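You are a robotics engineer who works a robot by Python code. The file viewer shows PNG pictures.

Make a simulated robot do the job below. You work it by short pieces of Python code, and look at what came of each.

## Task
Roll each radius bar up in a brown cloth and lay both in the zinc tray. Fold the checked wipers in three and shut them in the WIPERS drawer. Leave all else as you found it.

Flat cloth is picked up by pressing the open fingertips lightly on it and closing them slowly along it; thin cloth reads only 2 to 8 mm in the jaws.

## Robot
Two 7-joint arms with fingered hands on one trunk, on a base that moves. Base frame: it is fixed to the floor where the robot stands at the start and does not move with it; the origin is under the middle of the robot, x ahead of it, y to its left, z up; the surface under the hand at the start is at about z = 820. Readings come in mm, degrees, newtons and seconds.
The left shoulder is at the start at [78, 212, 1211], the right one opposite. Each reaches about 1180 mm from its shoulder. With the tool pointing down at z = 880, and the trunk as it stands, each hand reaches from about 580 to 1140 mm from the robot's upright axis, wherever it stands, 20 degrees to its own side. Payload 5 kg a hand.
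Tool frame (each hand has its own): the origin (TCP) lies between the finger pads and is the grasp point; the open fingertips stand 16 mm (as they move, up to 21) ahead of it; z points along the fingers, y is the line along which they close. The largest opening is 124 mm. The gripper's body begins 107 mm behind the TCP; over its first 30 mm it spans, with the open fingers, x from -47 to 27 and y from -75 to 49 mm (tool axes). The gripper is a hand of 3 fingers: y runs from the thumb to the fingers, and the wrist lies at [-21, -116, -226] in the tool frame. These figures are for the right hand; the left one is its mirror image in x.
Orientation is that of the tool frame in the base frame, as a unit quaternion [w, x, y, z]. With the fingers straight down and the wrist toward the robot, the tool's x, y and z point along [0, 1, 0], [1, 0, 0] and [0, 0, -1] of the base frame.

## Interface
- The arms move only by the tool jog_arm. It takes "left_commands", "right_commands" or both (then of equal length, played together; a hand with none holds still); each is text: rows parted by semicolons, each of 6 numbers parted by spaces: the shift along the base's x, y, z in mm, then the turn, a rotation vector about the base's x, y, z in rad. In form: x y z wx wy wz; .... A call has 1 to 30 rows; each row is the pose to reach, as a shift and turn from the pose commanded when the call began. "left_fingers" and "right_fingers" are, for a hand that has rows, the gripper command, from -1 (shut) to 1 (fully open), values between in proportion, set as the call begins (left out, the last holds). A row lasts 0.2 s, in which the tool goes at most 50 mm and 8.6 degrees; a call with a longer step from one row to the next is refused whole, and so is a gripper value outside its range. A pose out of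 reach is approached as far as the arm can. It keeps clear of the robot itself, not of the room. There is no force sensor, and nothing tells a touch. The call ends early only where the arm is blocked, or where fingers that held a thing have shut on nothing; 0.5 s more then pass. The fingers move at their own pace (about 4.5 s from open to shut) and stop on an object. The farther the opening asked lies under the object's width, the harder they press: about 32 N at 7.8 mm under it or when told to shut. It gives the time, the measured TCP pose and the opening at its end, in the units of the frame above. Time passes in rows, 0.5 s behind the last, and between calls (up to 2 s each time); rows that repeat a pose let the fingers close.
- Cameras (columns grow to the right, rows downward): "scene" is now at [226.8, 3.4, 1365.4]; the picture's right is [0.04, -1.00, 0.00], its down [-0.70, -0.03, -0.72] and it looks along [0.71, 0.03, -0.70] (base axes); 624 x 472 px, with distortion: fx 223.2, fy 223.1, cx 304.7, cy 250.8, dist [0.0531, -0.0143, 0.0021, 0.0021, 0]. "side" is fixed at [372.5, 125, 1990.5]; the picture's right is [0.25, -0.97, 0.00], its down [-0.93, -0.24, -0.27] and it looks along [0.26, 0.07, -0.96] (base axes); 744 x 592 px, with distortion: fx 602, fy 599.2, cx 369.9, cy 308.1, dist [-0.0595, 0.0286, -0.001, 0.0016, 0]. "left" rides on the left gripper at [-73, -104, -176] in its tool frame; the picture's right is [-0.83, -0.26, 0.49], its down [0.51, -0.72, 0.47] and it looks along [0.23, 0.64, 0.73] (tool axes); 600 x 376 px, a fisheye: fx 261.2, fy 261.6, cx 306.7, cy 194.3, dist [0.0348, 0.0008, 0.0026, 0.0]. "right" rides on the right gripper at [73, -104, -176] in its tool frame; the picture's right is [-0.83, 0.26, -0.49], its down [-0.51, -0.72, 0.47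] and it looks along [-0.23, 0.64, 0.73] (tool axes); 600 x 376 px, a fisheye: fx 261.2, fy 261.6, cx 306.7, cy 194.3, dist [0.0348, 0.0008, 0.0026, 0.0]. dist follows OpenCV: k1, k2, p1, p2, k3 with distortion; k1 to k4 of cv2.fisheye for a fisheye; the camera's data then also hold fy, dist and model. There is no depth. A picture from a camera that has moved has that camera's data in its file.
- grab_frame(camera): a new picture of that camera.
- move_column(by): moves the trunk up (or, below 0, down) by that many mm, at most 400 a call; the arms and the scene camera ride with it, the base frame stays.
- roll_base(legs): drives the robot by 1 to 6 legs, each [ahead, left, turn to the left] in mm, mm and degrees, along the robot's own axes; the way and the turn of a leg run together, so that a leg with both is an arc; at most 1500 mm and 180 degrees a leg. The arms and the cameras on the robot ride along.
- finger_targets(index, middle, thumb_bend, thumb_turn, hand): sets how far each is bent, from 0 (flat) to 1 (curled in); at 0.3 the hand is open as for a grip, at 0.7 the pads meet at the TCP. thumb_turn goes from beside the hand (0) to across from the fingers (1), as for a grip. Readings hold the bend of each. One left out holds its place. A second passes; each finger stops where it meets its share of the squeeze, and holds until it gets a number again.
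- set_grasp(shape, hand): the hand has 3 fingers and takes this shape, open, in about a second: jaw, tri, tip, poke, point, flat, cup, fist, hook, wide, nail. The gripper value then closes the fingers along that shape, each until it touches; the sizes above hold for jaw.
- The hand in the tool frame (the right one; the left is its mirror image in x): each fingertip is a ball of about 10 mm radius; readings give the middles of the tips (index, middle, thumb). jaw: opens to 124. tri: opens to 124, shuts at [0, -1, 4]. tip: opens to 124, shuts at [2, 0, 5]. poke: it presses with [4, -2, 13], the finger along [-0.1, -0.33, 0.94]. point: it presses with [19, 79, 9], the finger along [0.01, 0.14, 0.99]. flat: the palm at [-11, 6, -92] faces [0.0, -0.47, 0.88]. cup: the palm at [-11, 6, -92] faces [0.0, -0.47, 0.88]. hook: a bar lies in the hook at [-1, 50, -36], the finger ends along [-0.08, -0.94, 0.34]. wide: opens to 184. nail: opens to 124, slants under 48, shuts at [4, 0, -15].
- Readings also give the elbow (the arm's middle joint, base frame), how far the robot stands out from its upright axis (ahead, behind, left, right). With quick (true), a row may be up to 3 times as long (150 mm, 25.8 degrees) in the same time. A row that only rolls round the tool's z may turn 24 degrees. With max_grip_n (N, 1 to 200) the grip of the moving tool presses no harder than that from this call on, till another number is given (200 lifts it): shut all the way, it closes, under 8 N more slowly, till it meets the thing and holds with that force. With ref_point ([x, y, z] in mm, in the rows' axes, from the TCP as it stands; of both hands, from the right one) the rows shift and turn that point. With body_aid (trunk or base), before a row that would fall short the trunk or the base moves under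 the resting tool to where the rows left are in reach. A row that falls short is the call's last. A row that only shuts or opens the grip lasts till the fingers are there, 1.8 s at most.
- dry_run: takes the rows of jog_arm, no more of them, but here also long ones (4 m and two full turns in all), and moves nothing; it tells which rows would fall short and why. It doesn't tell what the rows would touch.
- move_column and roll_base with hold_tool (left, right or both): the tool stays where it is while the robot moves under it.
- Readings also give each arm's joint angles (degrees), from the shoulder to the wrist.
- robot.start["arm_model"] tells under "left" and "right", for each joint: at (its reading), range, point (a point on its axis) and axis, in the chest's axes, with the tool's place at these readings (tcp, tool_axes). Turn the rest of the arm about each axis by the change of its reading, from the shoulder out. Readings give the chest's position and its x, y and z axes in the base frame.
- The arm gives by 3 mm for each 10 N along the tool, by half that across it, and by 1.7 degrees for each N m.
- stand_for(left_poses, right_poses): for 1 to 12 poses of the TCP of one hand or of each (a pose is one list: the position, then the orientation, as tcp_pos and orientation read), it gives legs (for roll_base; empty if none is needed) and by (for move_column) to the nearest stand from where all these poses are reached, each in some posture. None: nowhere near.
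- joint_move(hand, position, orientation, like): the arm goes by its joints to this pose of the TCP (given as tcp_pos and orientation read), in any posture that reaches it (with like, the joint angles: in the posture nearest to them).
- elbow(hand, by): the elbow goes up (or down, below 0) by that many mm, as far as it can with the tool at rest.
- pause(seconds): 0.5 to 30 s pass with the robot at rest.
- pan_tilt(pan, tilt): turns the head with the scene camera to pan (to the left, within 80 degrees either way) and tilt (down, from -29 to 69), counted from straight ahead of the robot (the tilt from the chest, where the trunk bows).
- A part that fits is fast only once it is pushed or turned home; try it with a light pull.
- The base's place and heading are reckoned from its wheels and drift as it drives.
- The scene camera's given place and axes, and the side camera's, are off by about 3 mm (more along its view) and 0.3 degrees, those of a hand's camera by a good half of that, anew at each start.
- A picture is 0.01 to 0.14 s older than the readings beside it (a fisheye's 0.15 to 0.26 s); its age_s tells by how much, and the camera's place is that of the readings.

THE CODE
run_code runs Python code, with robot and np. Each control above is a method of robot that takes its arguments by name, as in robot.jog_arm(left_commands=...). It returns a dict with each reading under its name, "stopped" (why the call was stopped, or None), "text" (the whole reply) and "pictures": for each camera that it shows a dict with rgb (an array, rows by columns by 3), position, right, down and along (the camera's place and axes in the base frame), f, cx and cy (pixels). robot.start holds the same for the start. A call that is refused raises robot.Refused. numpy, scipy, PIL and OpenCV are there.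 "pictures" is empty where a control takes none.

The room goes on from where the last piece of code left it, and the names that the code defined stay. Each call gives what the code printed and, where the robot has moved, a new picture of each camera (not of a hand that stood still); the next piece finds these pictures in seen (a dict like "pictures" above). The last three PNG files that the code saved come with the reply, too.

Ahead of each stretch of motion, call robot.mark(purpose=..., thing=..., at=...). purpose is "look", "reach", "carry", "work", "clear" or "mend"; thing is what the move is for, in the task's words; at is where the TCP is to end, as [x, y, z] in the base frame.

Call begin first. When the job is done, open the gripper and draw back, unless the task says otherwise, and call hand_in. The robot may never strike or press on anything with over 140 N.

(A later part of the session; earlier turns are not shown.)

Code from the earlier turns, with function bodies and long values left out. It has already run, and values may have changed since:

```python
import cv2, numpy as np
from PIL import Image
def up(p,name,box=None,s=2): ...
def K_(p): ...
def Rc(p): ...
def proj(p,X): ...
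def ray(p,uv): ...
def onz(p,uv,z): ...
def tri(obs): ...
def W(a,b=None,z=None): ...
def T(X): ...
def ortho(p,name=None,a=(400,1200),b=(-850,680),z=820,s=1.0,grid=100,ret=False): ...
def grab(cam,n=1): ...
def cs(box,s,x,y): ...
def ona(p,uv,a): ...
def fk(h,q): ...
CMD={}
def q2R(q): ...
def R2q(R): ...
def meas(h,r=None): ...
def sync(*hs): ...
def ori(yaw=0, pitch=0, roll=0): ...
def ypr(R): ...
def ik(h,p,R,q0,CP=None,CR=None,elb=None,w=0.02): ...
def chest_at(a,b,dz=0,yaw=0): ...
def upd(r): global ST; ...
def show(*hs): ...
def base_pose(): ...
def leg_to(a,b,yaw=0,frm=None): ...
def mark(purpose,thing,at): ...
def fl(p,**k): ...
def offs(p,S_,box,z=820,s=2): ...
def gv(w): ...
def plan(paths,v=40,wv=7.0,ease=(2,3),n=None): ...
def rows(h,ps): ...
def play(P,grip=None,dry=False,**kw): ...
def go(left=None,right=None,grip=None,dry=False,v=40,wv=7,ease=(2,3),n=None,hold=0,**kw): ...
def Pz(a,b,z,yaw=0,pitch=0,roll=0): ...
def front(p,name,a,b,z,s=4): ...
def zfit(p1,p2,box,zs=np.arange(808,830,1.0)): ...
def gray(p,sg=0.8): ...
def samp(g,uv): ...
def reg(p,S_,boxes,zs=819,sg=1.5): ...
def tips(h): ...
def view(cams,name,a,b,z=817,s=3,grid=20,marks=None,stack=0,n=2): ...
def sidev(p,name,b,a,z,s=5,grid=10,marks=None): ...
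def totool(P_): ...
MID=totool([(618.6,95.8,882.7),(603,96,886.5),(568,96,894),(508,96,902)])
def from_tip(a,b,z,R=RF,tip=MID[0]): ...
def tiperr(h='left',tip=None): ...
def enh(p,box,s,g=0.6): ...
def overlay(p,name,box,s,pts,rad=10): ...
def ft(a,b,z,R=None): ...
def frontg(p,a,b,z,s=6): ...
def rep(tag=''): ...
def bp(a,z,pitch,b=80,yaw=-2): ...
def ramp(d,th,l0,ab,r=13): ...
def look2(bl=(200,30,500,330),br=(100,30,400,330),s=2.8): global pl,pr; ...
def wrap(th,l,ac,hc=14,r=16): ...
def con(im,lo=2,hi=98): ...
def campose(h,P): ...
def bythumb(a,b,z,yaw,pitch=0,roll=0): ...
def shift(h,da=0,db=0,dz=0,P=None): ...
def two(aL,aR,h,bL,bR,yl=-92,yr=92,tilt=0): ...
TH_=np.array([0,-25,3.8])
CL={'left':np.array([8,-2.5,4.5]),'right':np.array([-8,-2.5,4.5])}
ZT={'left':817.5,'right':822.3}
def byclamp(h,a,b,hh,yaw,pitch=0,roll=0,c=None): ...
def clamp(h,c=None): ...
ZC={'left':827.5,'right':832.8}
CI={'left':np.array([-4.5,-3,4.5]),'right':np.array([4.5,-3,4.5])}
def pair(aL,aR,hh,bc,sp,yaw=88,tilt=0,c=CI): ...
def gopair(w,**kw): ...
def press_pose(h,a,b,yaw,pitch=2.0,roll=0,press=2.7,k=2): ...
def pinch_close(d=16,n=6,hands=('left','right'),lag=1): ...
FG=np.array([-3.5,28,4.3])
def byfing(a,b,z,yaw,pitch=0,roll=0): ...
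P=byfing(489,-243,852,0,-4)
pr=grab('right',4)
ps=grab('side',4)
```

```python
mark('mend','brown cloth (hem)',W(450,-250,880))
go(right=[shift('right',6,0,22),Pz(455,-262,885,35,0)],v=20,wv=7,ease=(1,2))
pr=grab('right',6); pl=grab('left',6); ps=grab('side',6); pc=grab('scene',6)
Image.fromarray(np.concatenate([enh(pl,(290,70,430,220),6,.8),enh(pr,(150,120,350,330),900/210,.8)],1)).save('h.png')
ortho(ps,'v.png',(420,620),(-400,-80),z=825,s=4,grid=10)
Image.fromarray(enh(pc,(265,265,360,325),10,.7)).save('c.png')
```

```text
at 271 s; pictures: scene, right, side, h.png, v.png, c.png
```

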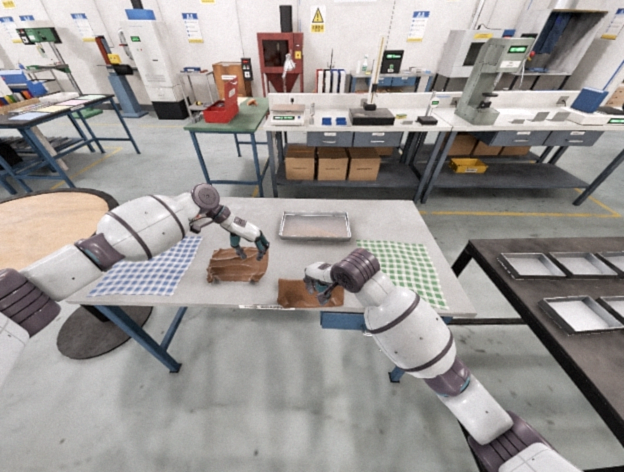

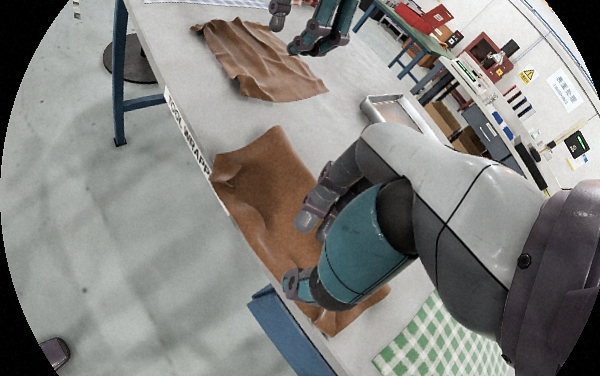

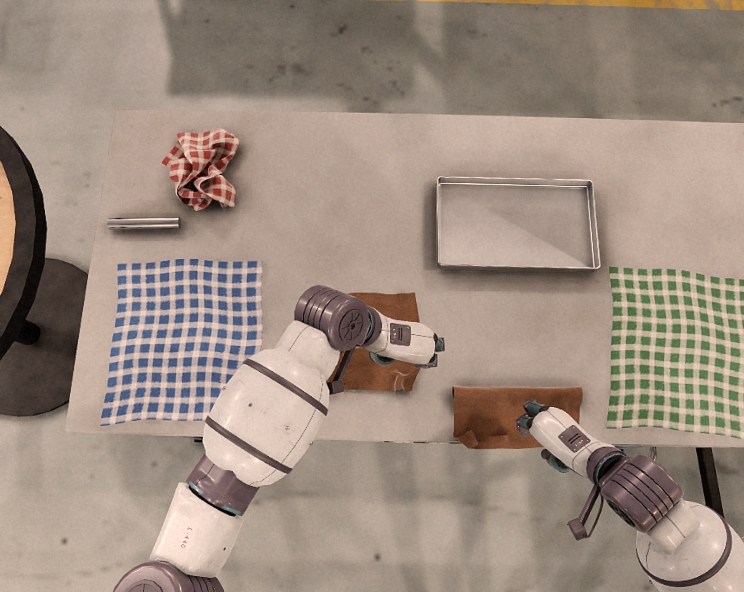

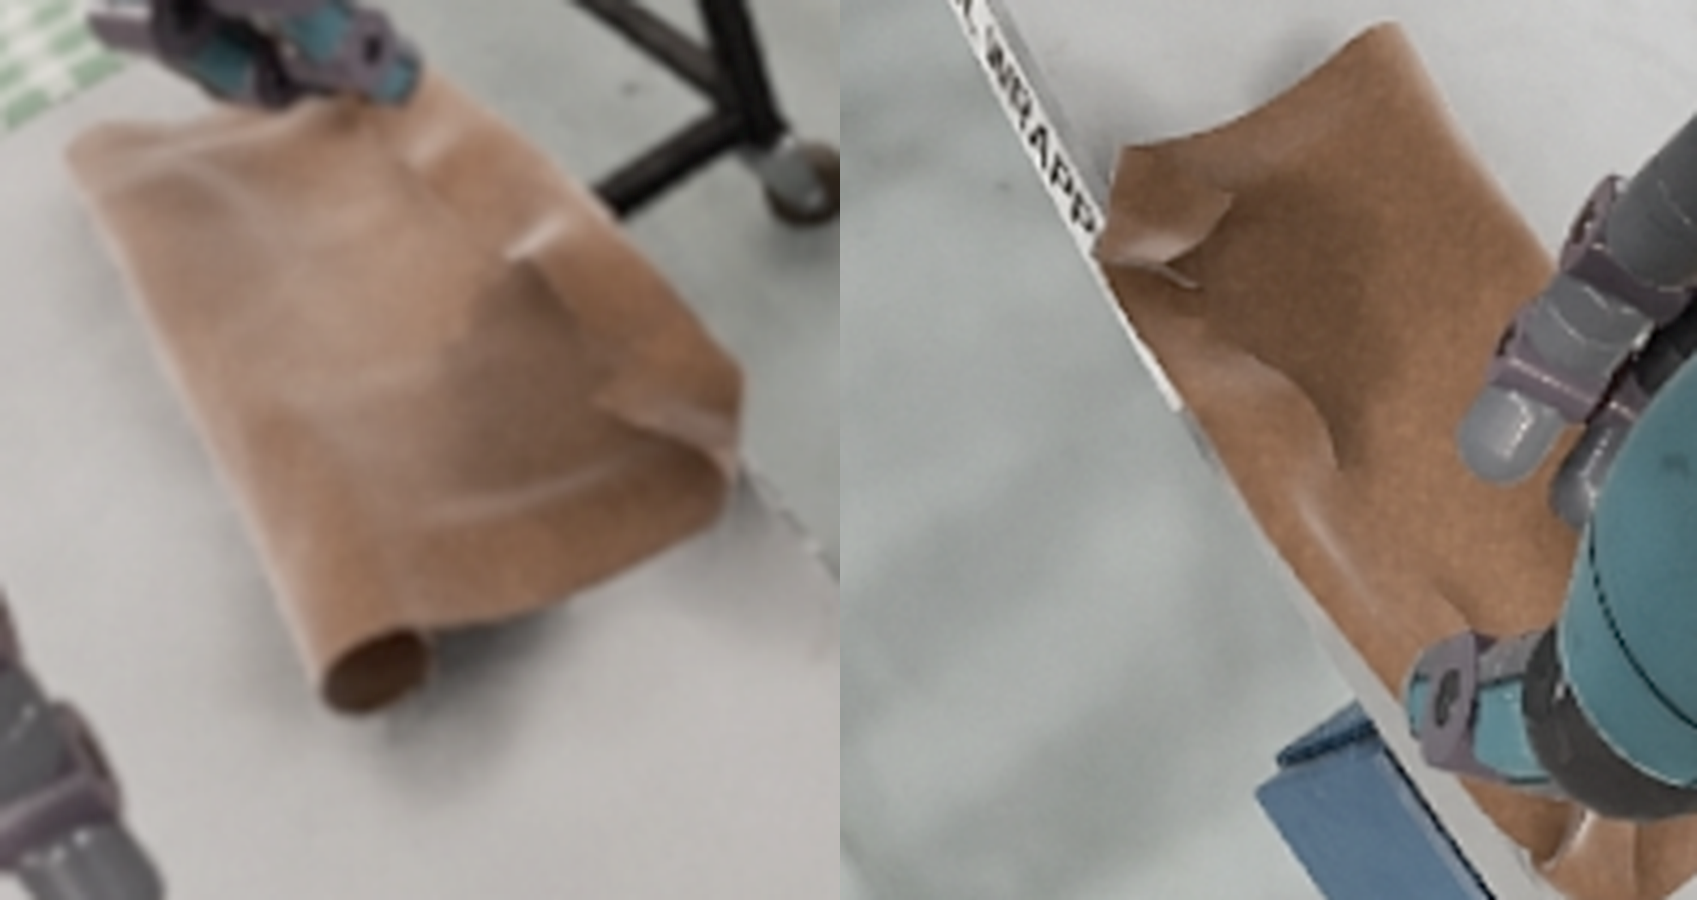

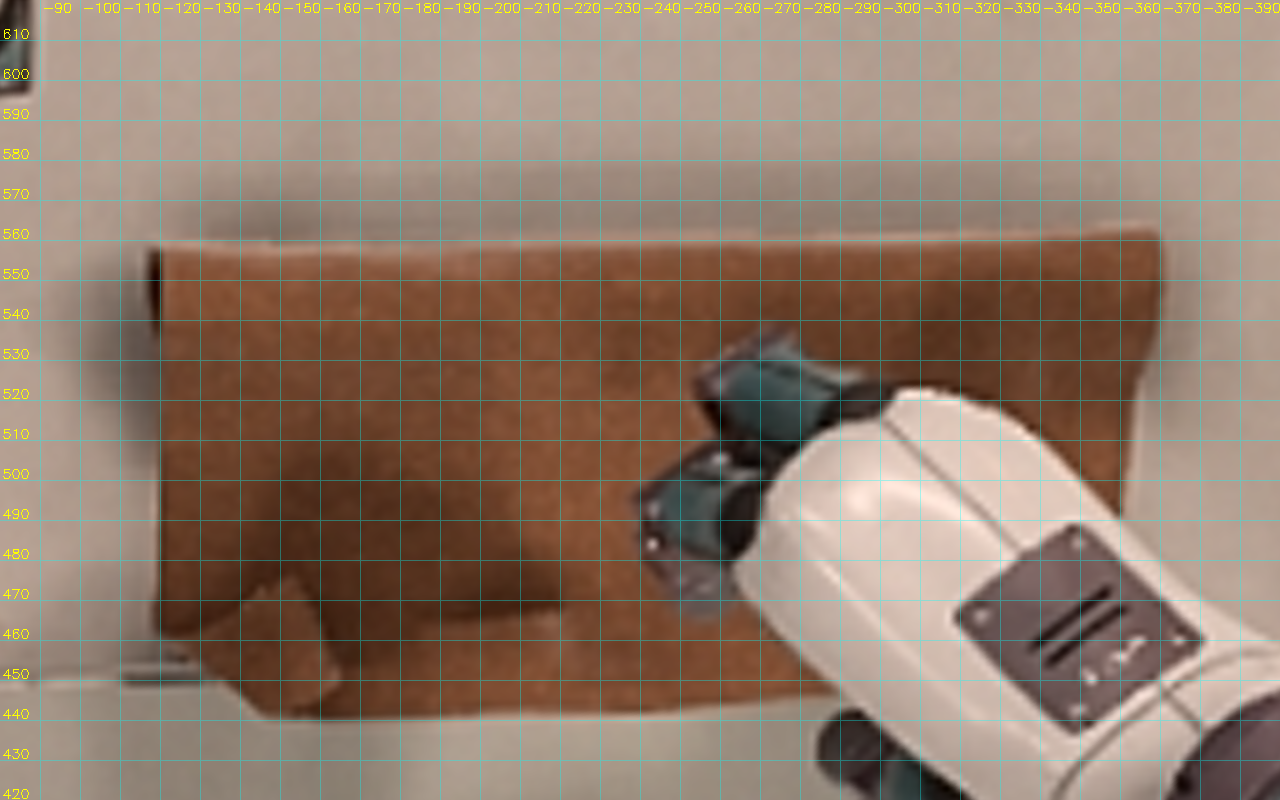

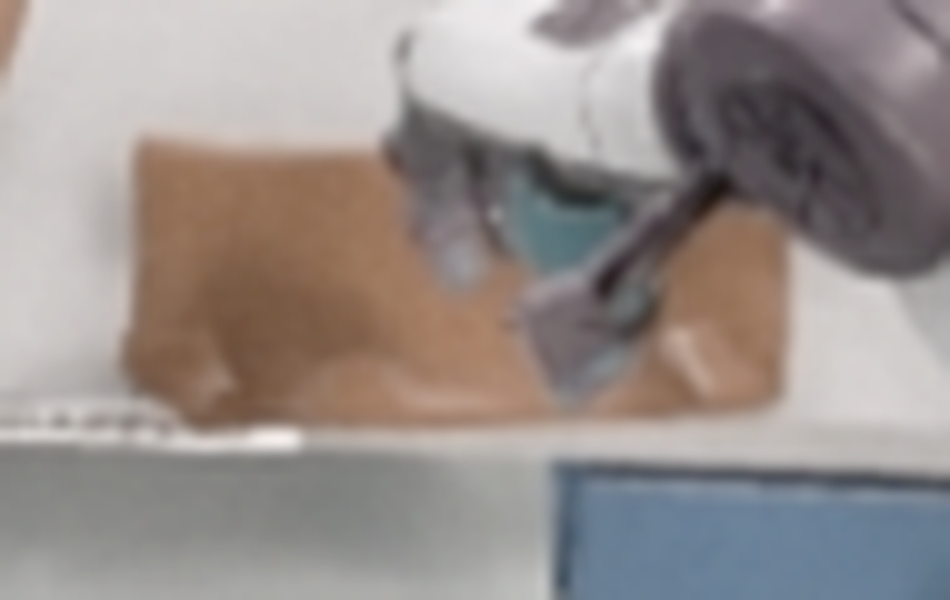

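```python
import inspect
show('left','right')
ps=grab('side',4); pc=grab('scene',4)
from PIL import Image
Image.fromarray(up(ps['rgb'],2) if False else ps['rgb']).save('s.png')
Image.fromarray(pc['rgb']).save('c.png')
```

```text
left T [589.7 -16.3 915.8] ypr [-87.8  -0.2   0.1] err [-0.3 -1.3  0.8] w 34.2 bend [0.59, 0.59, 0.59, 1.0] q [ 72.  46. -63.  81. 100. -70. -64.] elb [ 207.  291. 1163.]
right T [ 455.1 -261.9  886. ] ypr [34.7  0.1  0. ] err [0.1 0.1 1. ] w 33.0 bend [0.59, 0.59, 0.59, 1.0] q [ 35.  24. -35. 118.  27. -81.  11.] elb [  81. -629.  934.]
at 271 s; pictures: s.png, c.png
```

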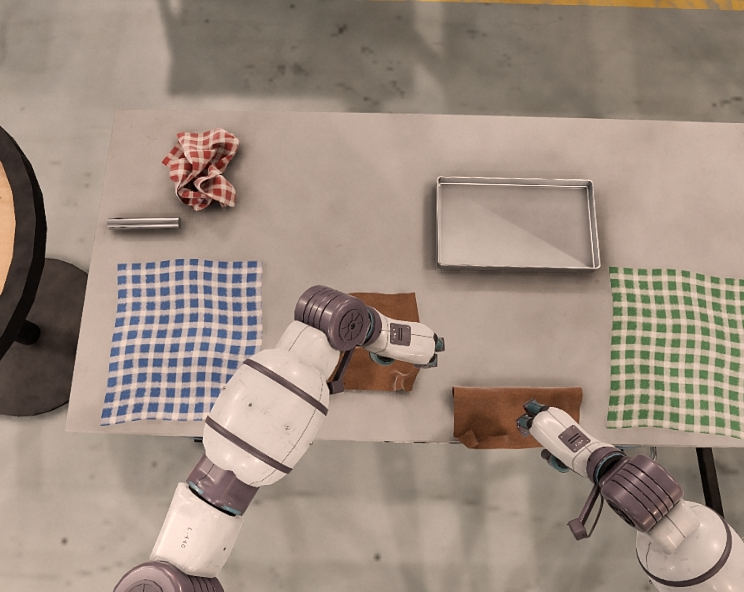

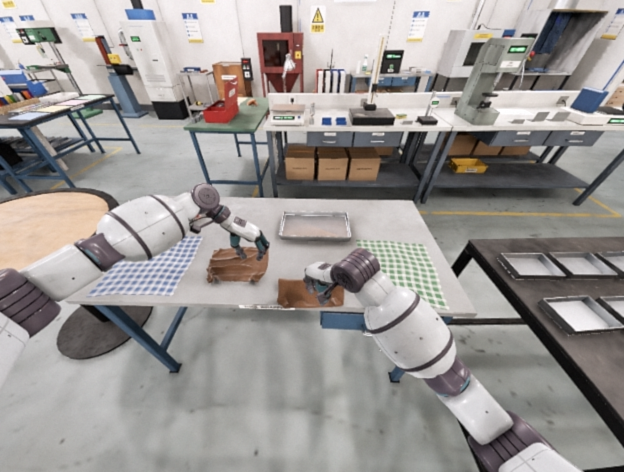

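```python
look2((150,0,550,376),(50,0,450,376),2.2)
view(['side'],'v.png',(400,800),(-430,-50),z=825,s=2.5,n=6)
up(grab('scene',6),'c.png',(250,250,390,340),6)
print(ZC,ZT,CL,CI,TH_,MID)
```

```text
{'left': 827.5, 'right': 832.8} {'left': 817.5, 'right': 822.3} {'left': array([ 8. , -2.5,  4.5]), 'right': array([-8. , -2.5,  4.5])} {'left': array([-4.5, -3. ,  4.5]), 'right': array([ 4.5, -3. ,  4.5])} [  0.  -25.    3.8] [[ 14.8 130.7 -24.9]
 [ 15.  118.6 -35.5]
 [ 14.9  91.1 -58.4]
 [ 14.8  41.6 -93.3]]
at 271 s; pictures: h.png, v.png, c.png
```

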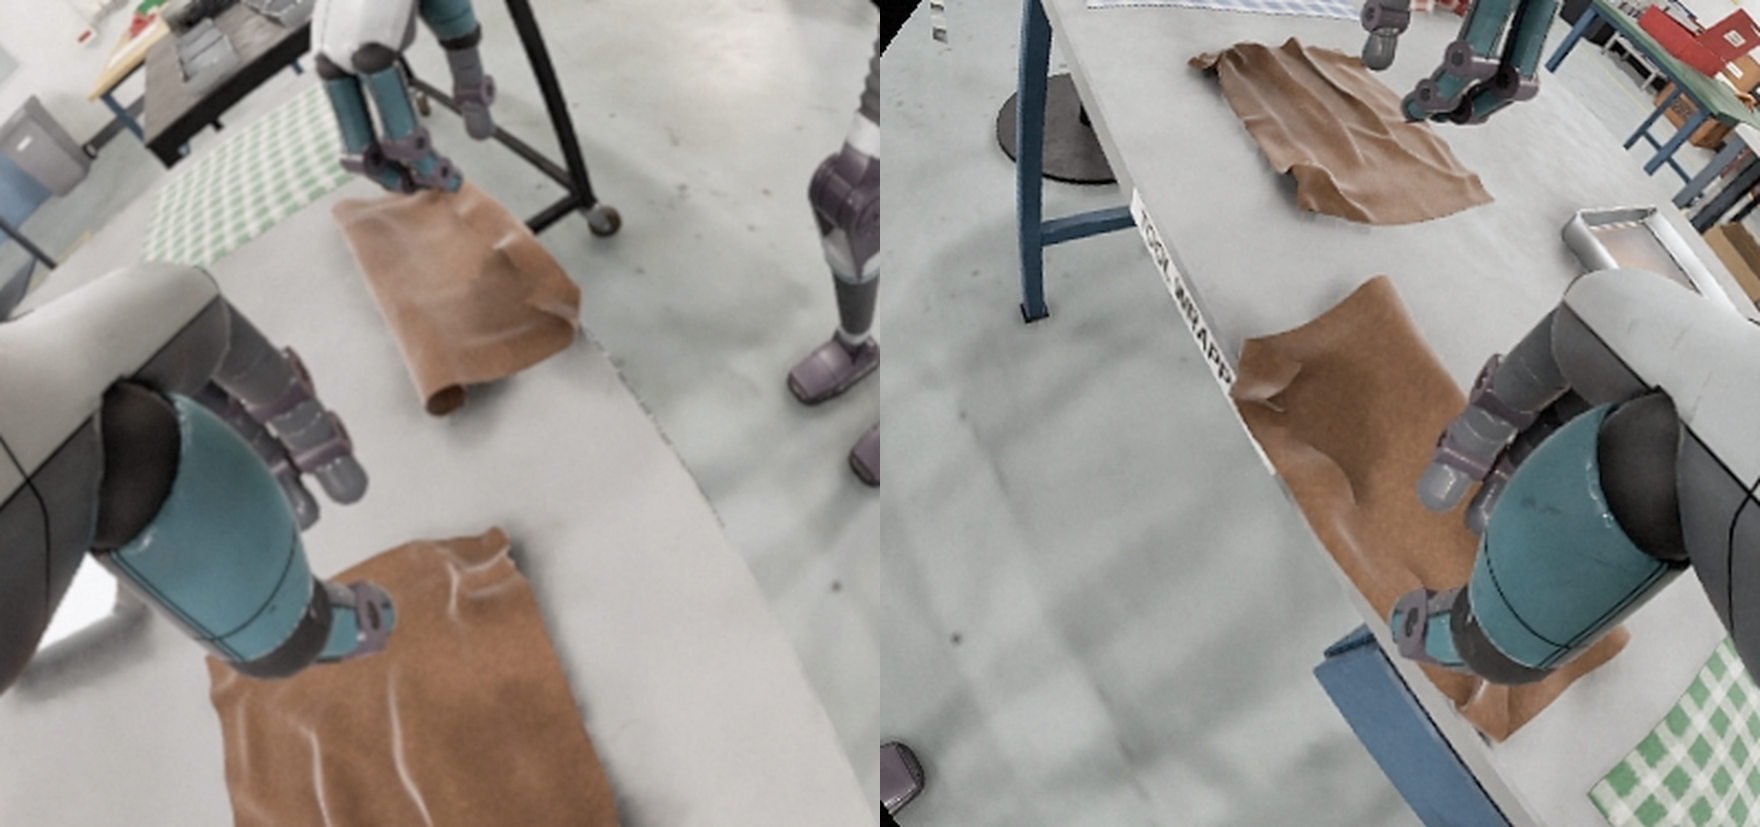

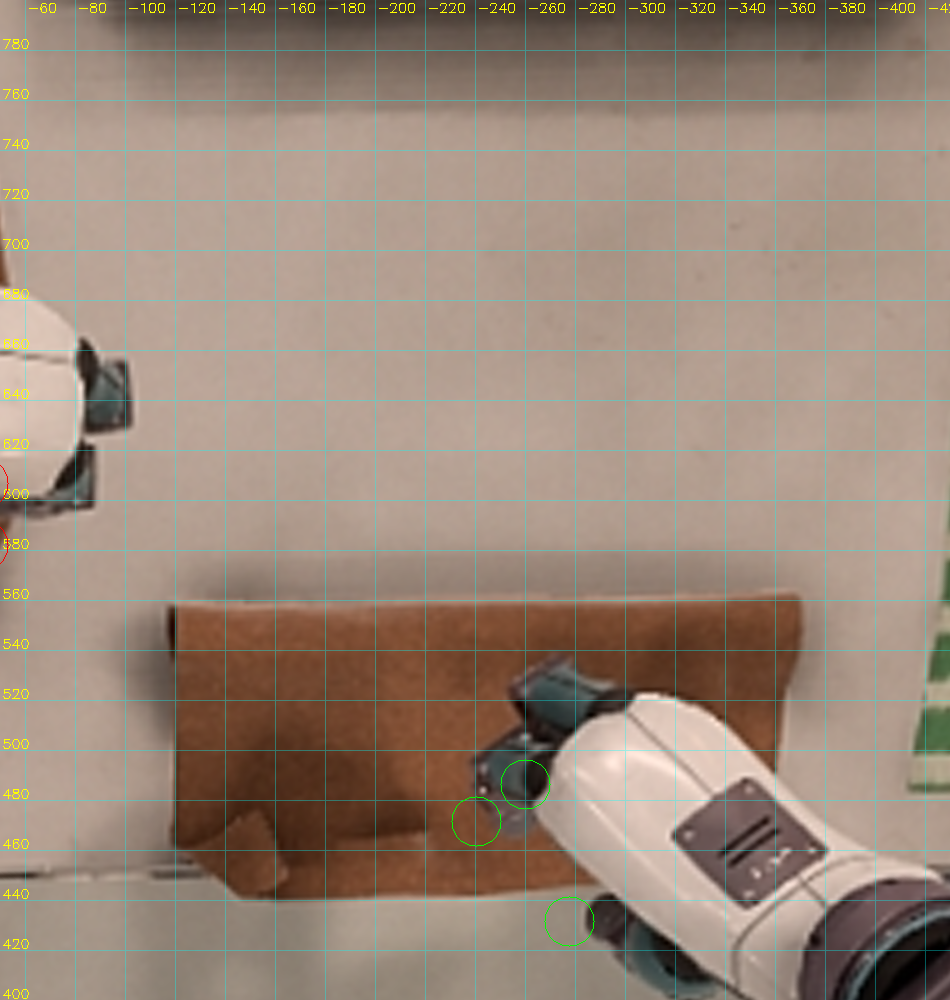

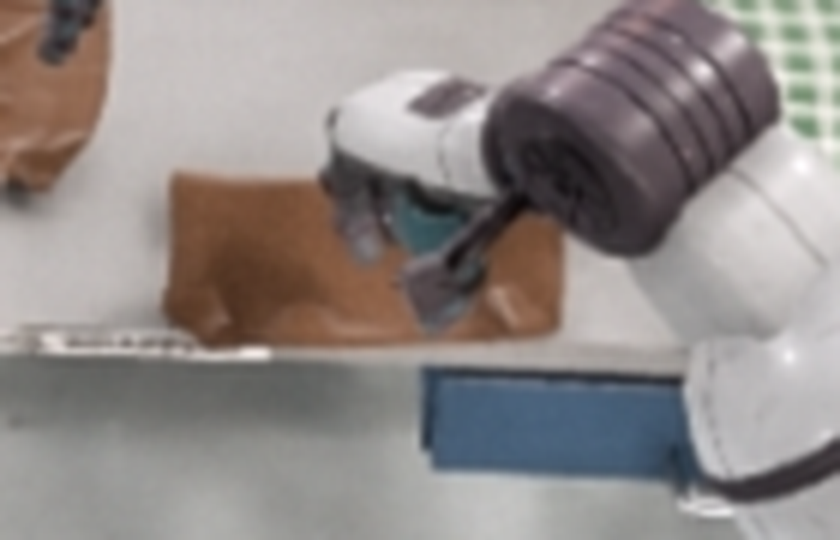

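```python
mark('reach','radius bar in brown cloth',W(545,-240,837))
r=go(right=[Pz(520,-245,890,10),Pz(545,-240,872,1)],grip={'right':48},v=30,dry=True)
r=go(right=[Pz(520,-245,890,10),Pz(545,-240,872,1)],grip={'right':48},v=30)
show('right'); print(T(tips('right')))
look2((150,0,550,376),(50,0,450,376),2.2)
view(['side',pr],'v.png',(420,640),(-400,-90),z=832,s=2.5,n=4)
```

```text
DRY 8 every row is in reach
right fingertips at the last pose, as now bent (base frame): [[609.0, -98.0, 867.0], [615.0, -121.0, 867.0], [558.0, -119.0, 868.0]]
right T [ 545.  -240.7  872.2] ypr [1.  0.1 0.1] err [ 0.  -0.7  0.2] w 44.5 bend [0.55, 0.54, 0.56, 1.0] q [ 40.  12. -36. 106.   2. -88.  37.] elb [ 122. -533.  925.]
[[ 578.2 -231.5  867.2]
 [ 578.8 -256.   867.3]
 [ 510.2 -241.6  868.1]]
at 273 s; pictures: scene, right, side, h.png, v.png
```

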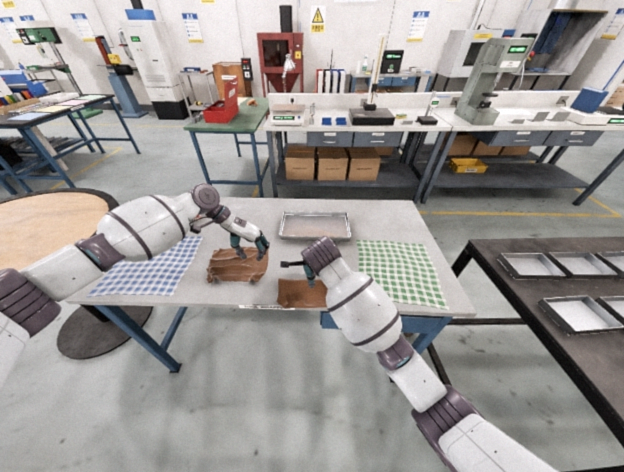

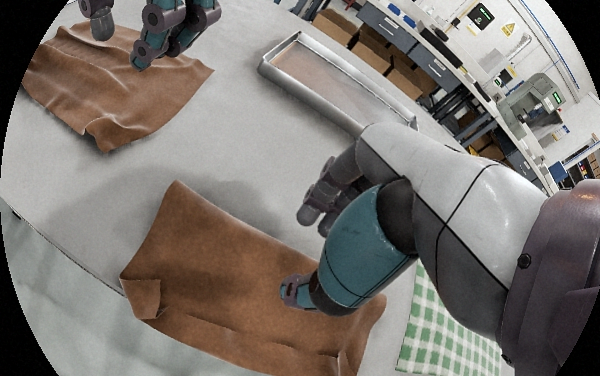

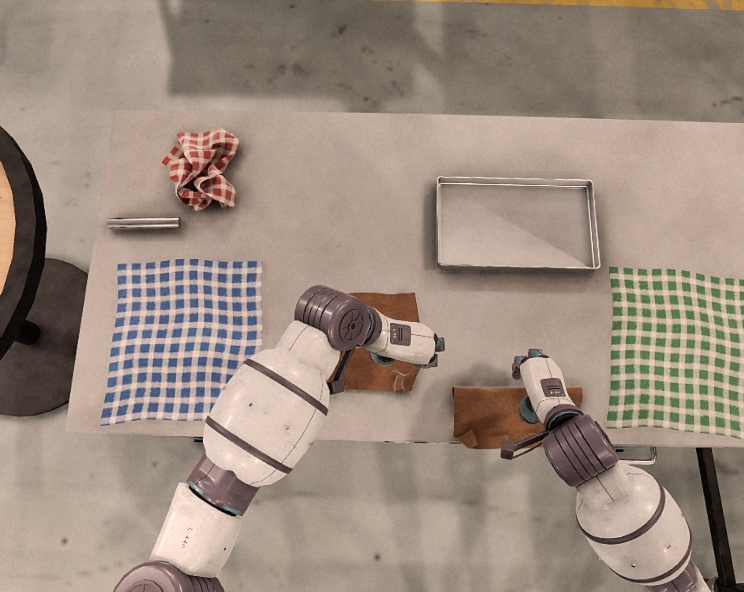

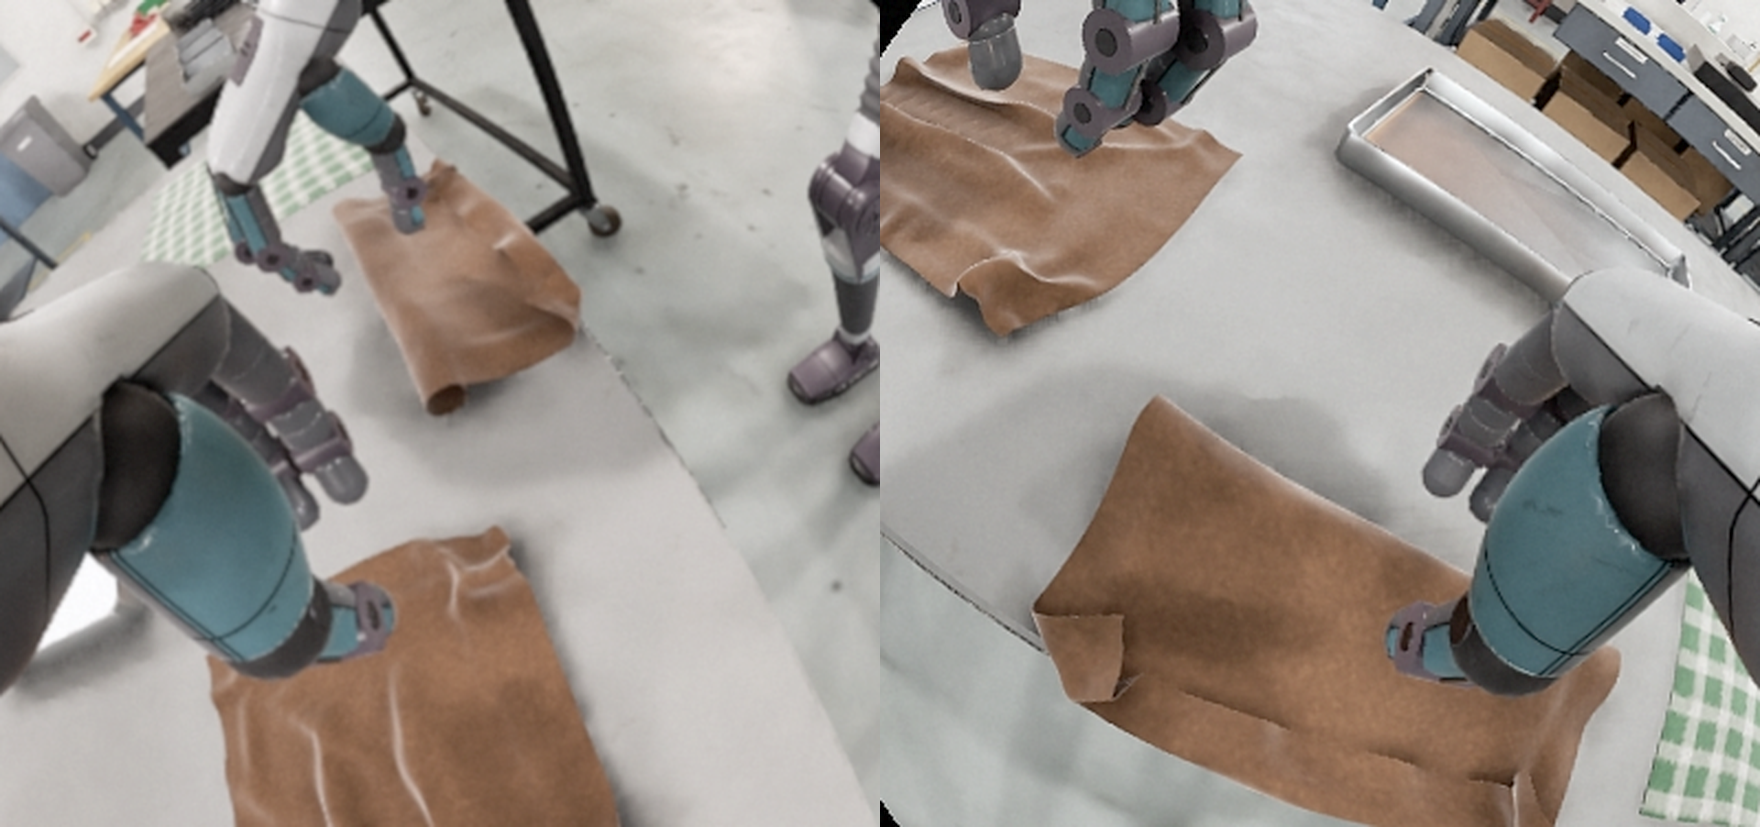

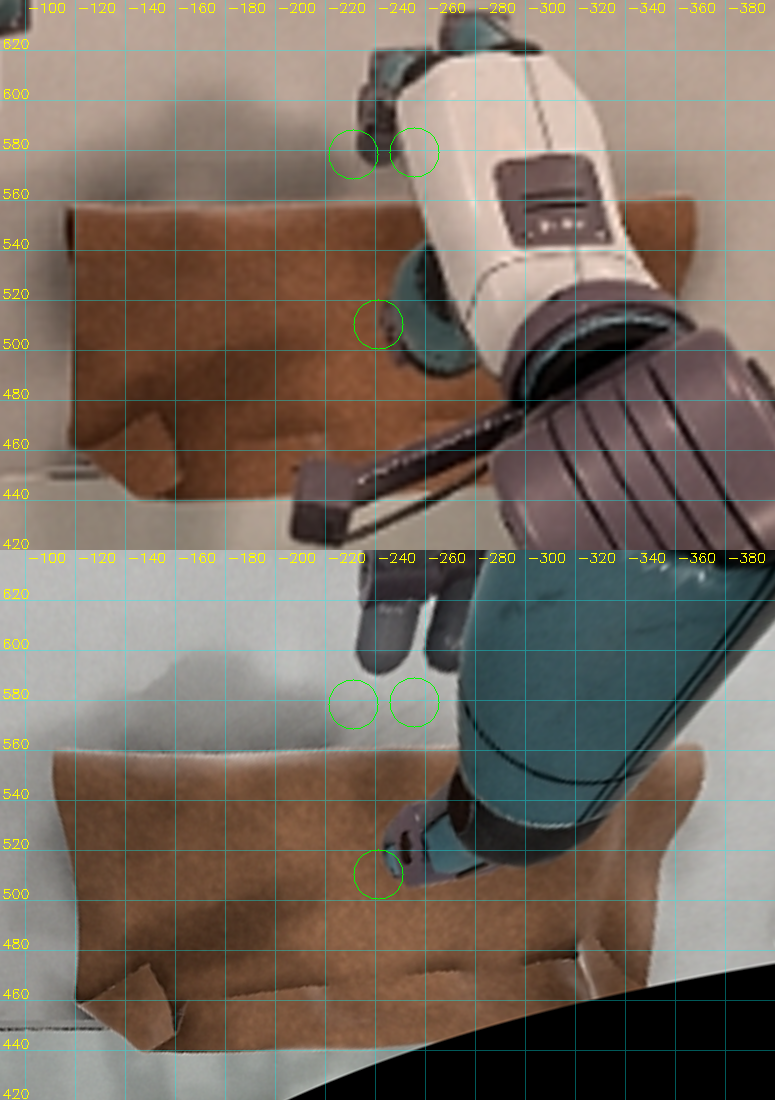

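```python
r=go(right=[Pz(544.5,-239.5,837.0,1)],v=14,ease=(1,2))
show('right'); print(T(tips('right')))
look2((280,60,500,240),(200,130,420,310),4)
Image.open('h.png').save('h0.png')
mark('work','grip radius bar in brown cloth',W(544.5,-239.5,837))
r=play({'right':[CMD['right']]*5},{'right':10})
show('right'); print(T(tips('right')))
look2((280,60,500,240),(200,130,420,310),4)
```

```text
right T [ 544.6 -240.2  837.3] ypr [ 1.   0.2 -0. ] err [ 0.1 -0.7  0.3] w 44.5 bend [0.55, 0.54, 0.56, 1.0] q [ 38.  12. -37. 103.   1. -84.  38.] elb [ 109. -534.  918.]
[[ 577.8 -231.   832.3]
 [ 578.4 -255.5  832.5]
 [ 509.9 -241.1  833.2]]
right T [ 544.5 -240.1  837.4] ypr [ 1.   0.1 -0.1] err [ 0.  -0.6  0.4] w 16.0 bend [0.62, 0.61, 0.66, 1.0] q [ 38.  12. -37. 103.   1. -84.  38.] elb [ 109. -533.  918.]
[[ 565.2 -230.4  830.9]
 [ 566.1 -254.2  831.3]
 [ 522.3 -240.9  832. ]]
at 277 s; pictures: scene, right, side, h0.png, h.png
```

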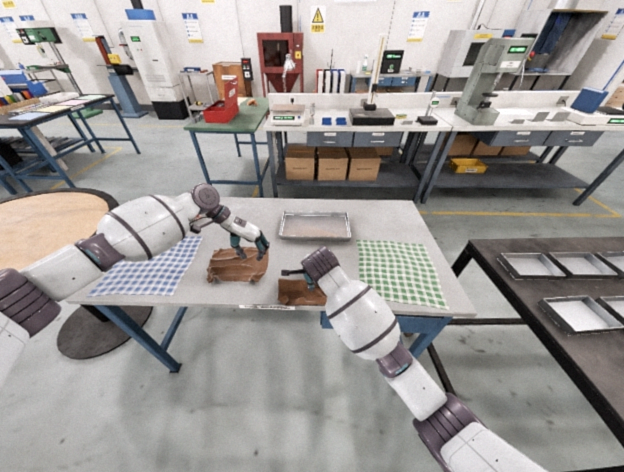

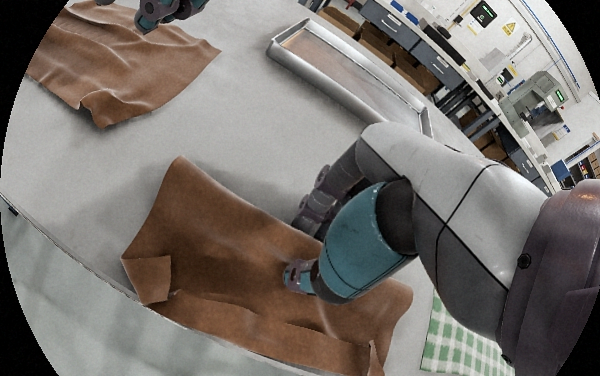

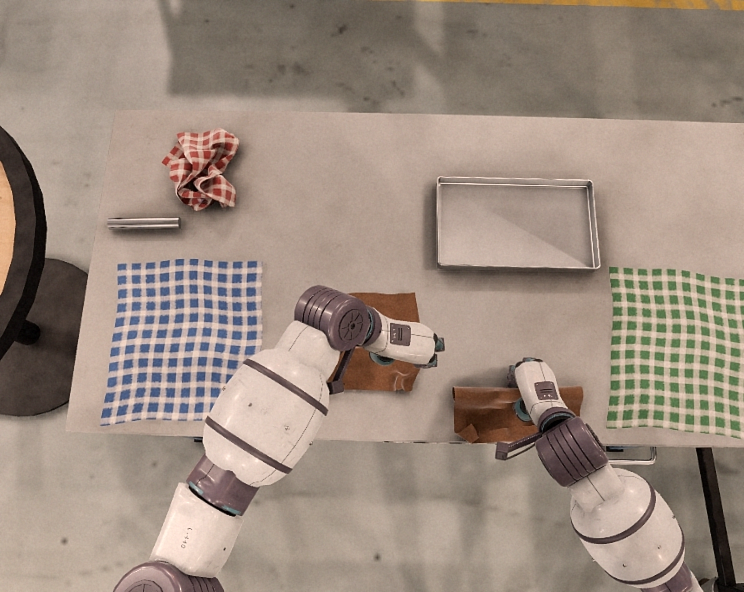

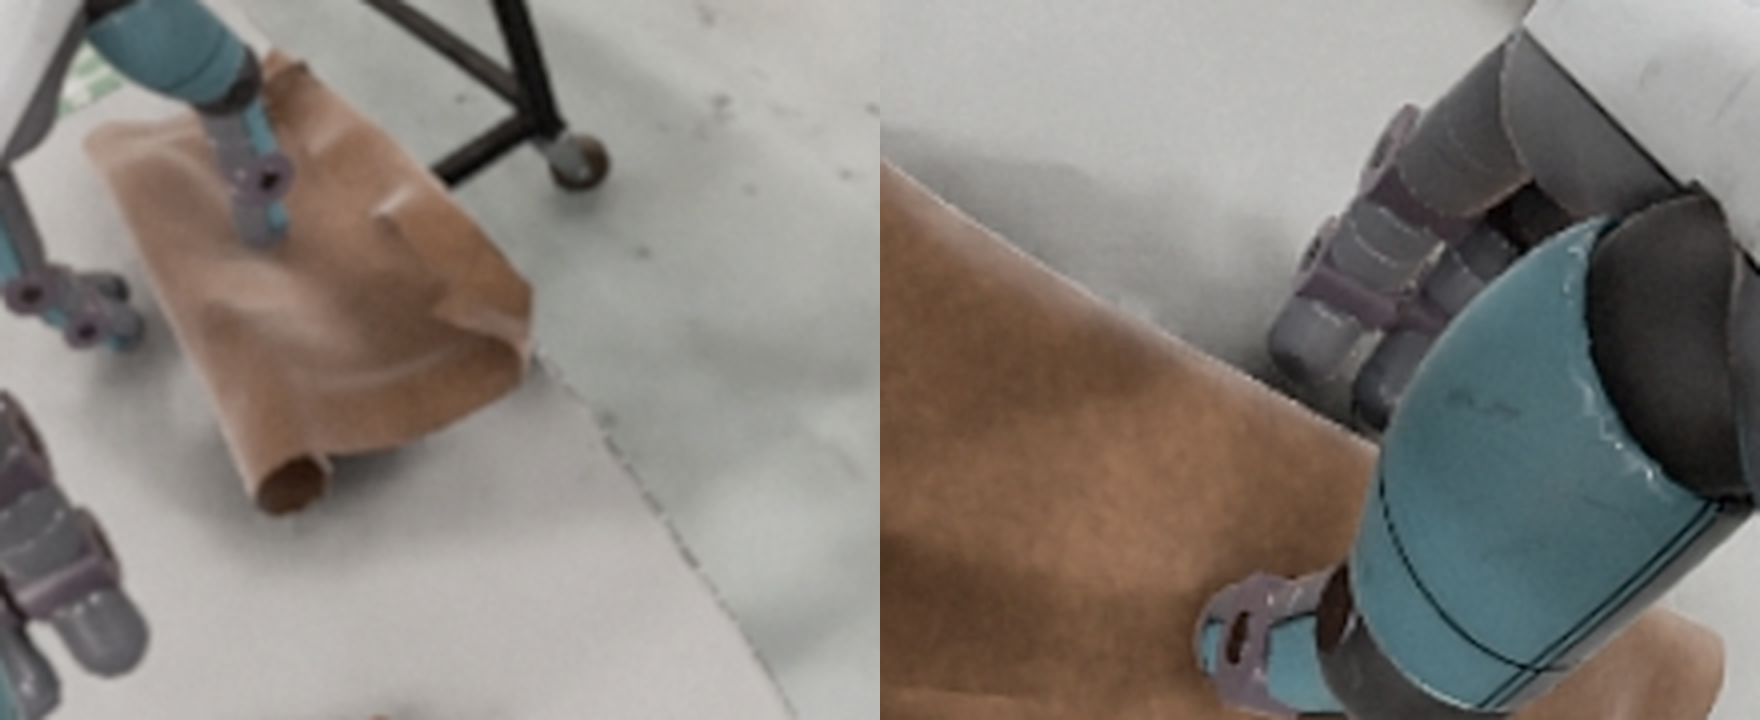

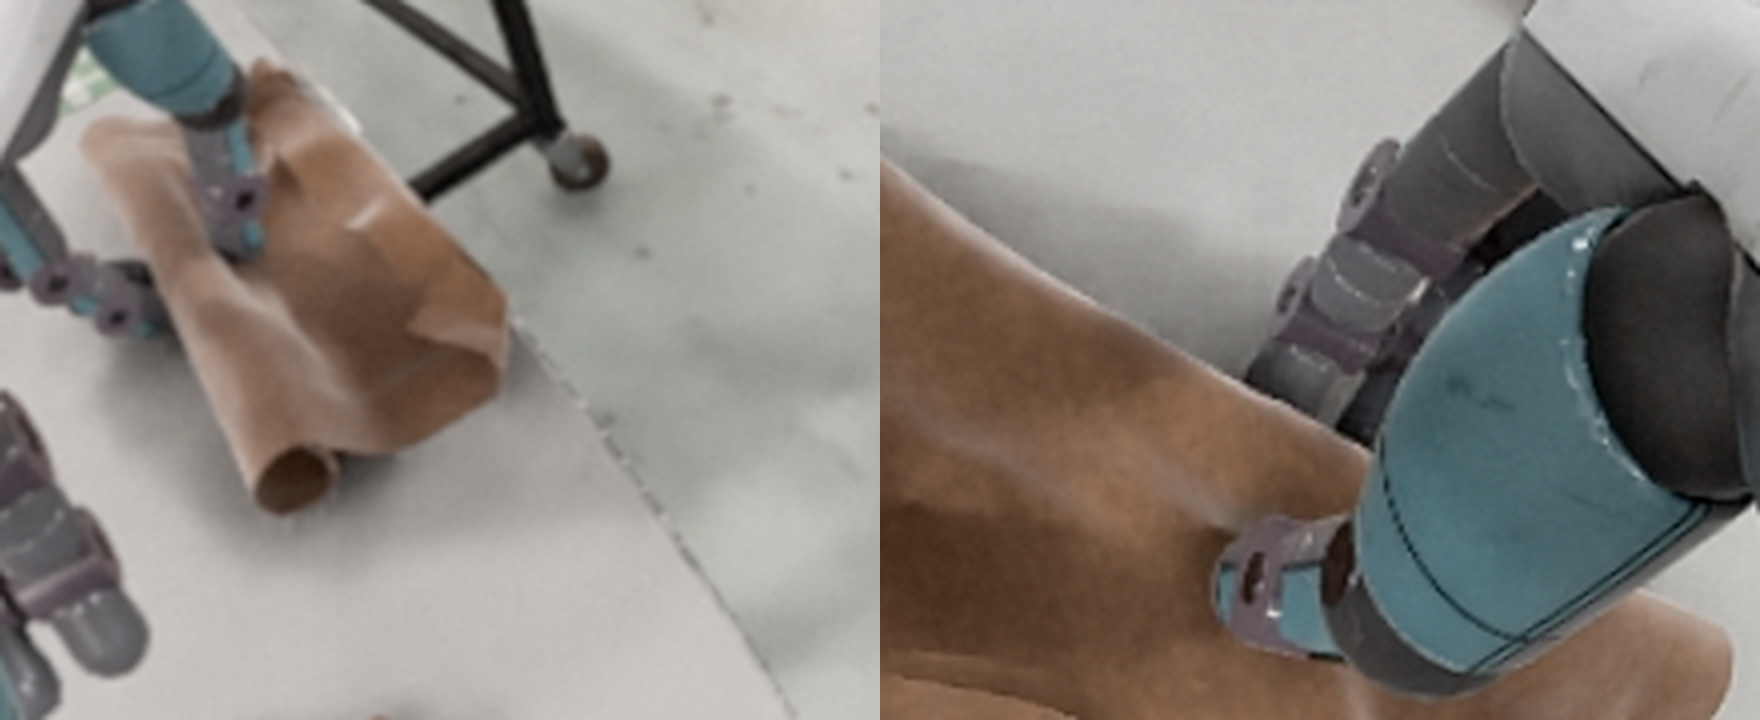

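```python
mark('work','roll radius bar up in brown cloth',W(725,-240,955))
wp=[Pz(548,-239.5,862,1),Pz(600,-240,925,1),Pz(680,-240,950,1),Pz(730,-240,952,1)]
go(right=wp,v=25,dry=True)
r=go(right=wp,v=25,ease=(3,3))
show('right'); print(T(tips('right')))
look2((150,0,550,376),(50,0,450,376),2.2)
up(grab('scene',6),'c.png',(250,200,390,320),6)
```

```text
DRY 13 every row is in reach
right fingertips at the last pose, as now bent (base frame): [[784.0, -56.0, 946.0], [791.0, -79.0, 946.0], [743.0, -76.0, 947.0]]
right T [ 730.4 -240.8  951.7] ypr [ 1.   0.1 -0.1] err [ 0.4 -0.8 -0.3] w 16.0 bend [0.63, 0.61, 0.66, 1.0] q [ 62.   9. -38.  79.  14. -81.  34.] elb [ 269. -505. 1040.]
[[ 750.3 -230.3  946.4]
 [ 752.5 -256.3  945.4]
 [ 708.4 -242.   945.7]]
at 281 s; pictures: scene, right, side, h.png, c.png
```

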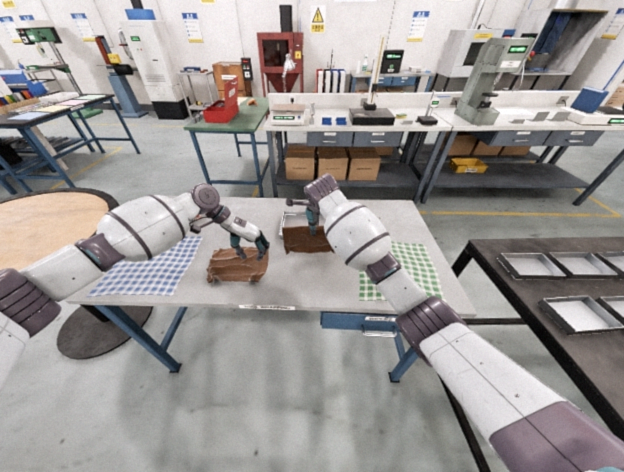

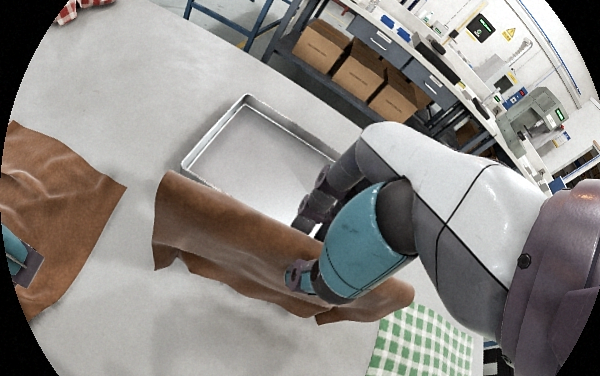

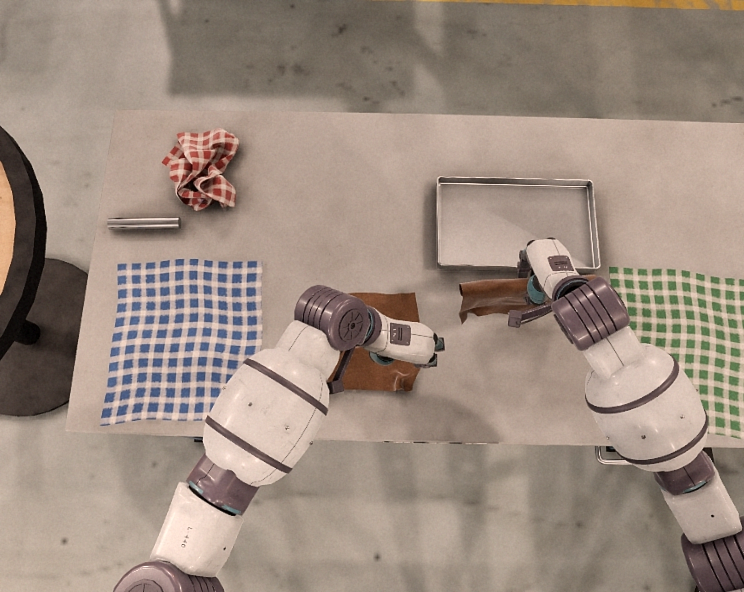

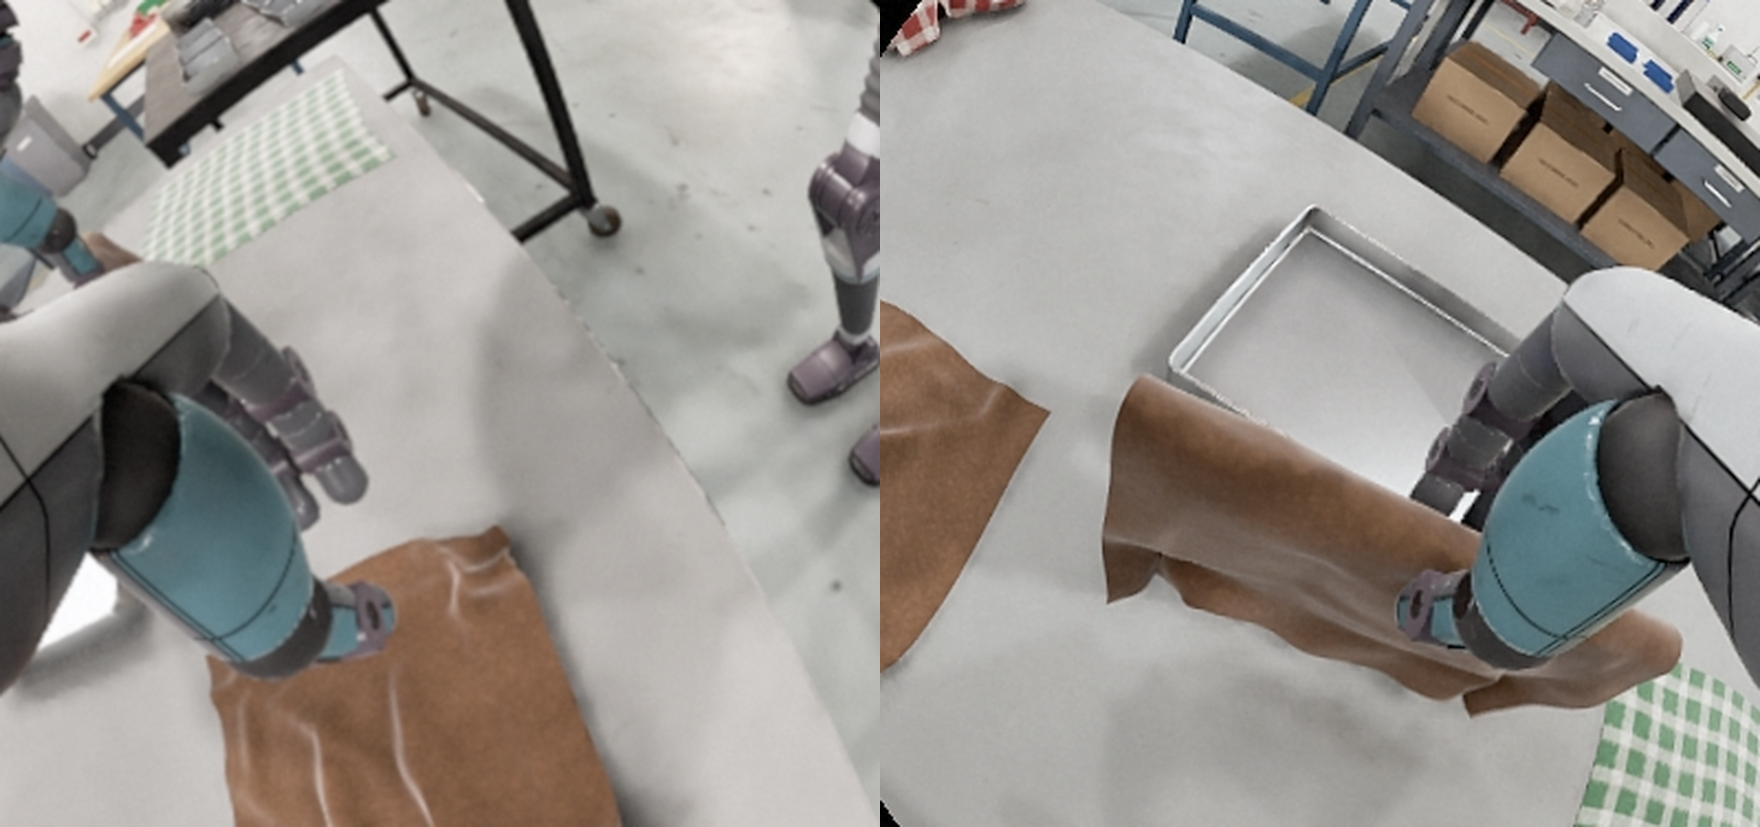

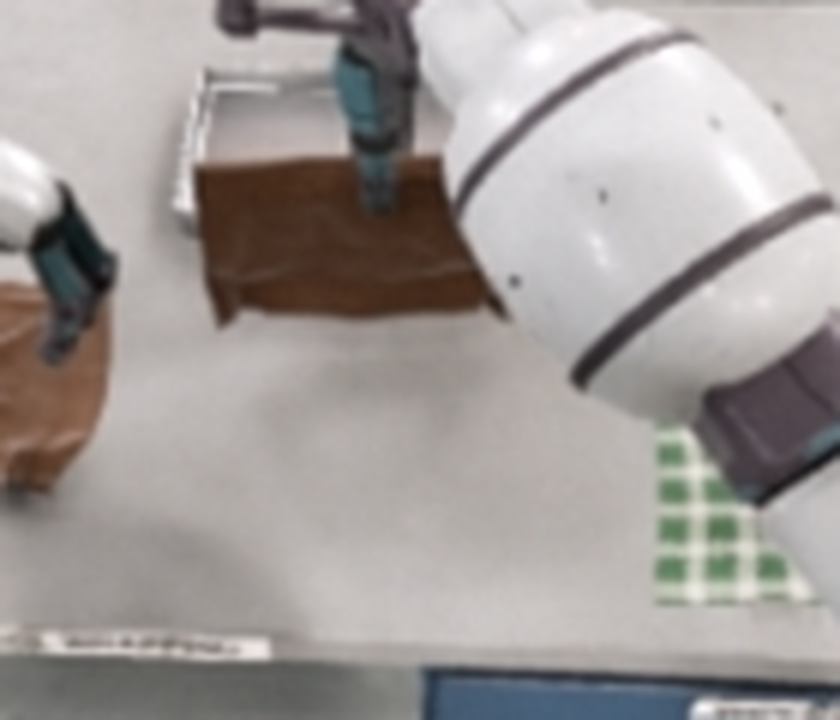

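```python
ps=grab('side',4); pc=grab('scene',4)
up(ps,'s.png',(440,250,620,350),6)
try:
    print(tri((pr,(153.6,273.7)),(pc,(287,254.3))))
except Exception as e: print(e)
for p,uv in((pr,(153.6,273.7)),(pc,(287,254.3)),(ps,(461,325))):
    print([T(onz(p,uv,z)).round(0) for z in (830,850,870)])
```

```text
tri() takes 1 positional argument but 2 were given
[array([[ 675., -132.,  830.]]), array([[ 672., -135.,  850.]]), array([[ 668., -137.,  870.]])]
[array([[ 694., -136.,  830.]]), array([[ 674., -139.,  850.]]), array([[ 655., -142.,  870.]])]
[array([[ 680., -136.,  830.]]), array([[ 675., -133.,  850.]]), array([[ 671., -130.,  870.]])]
at 281 s; pictures: s.png
```

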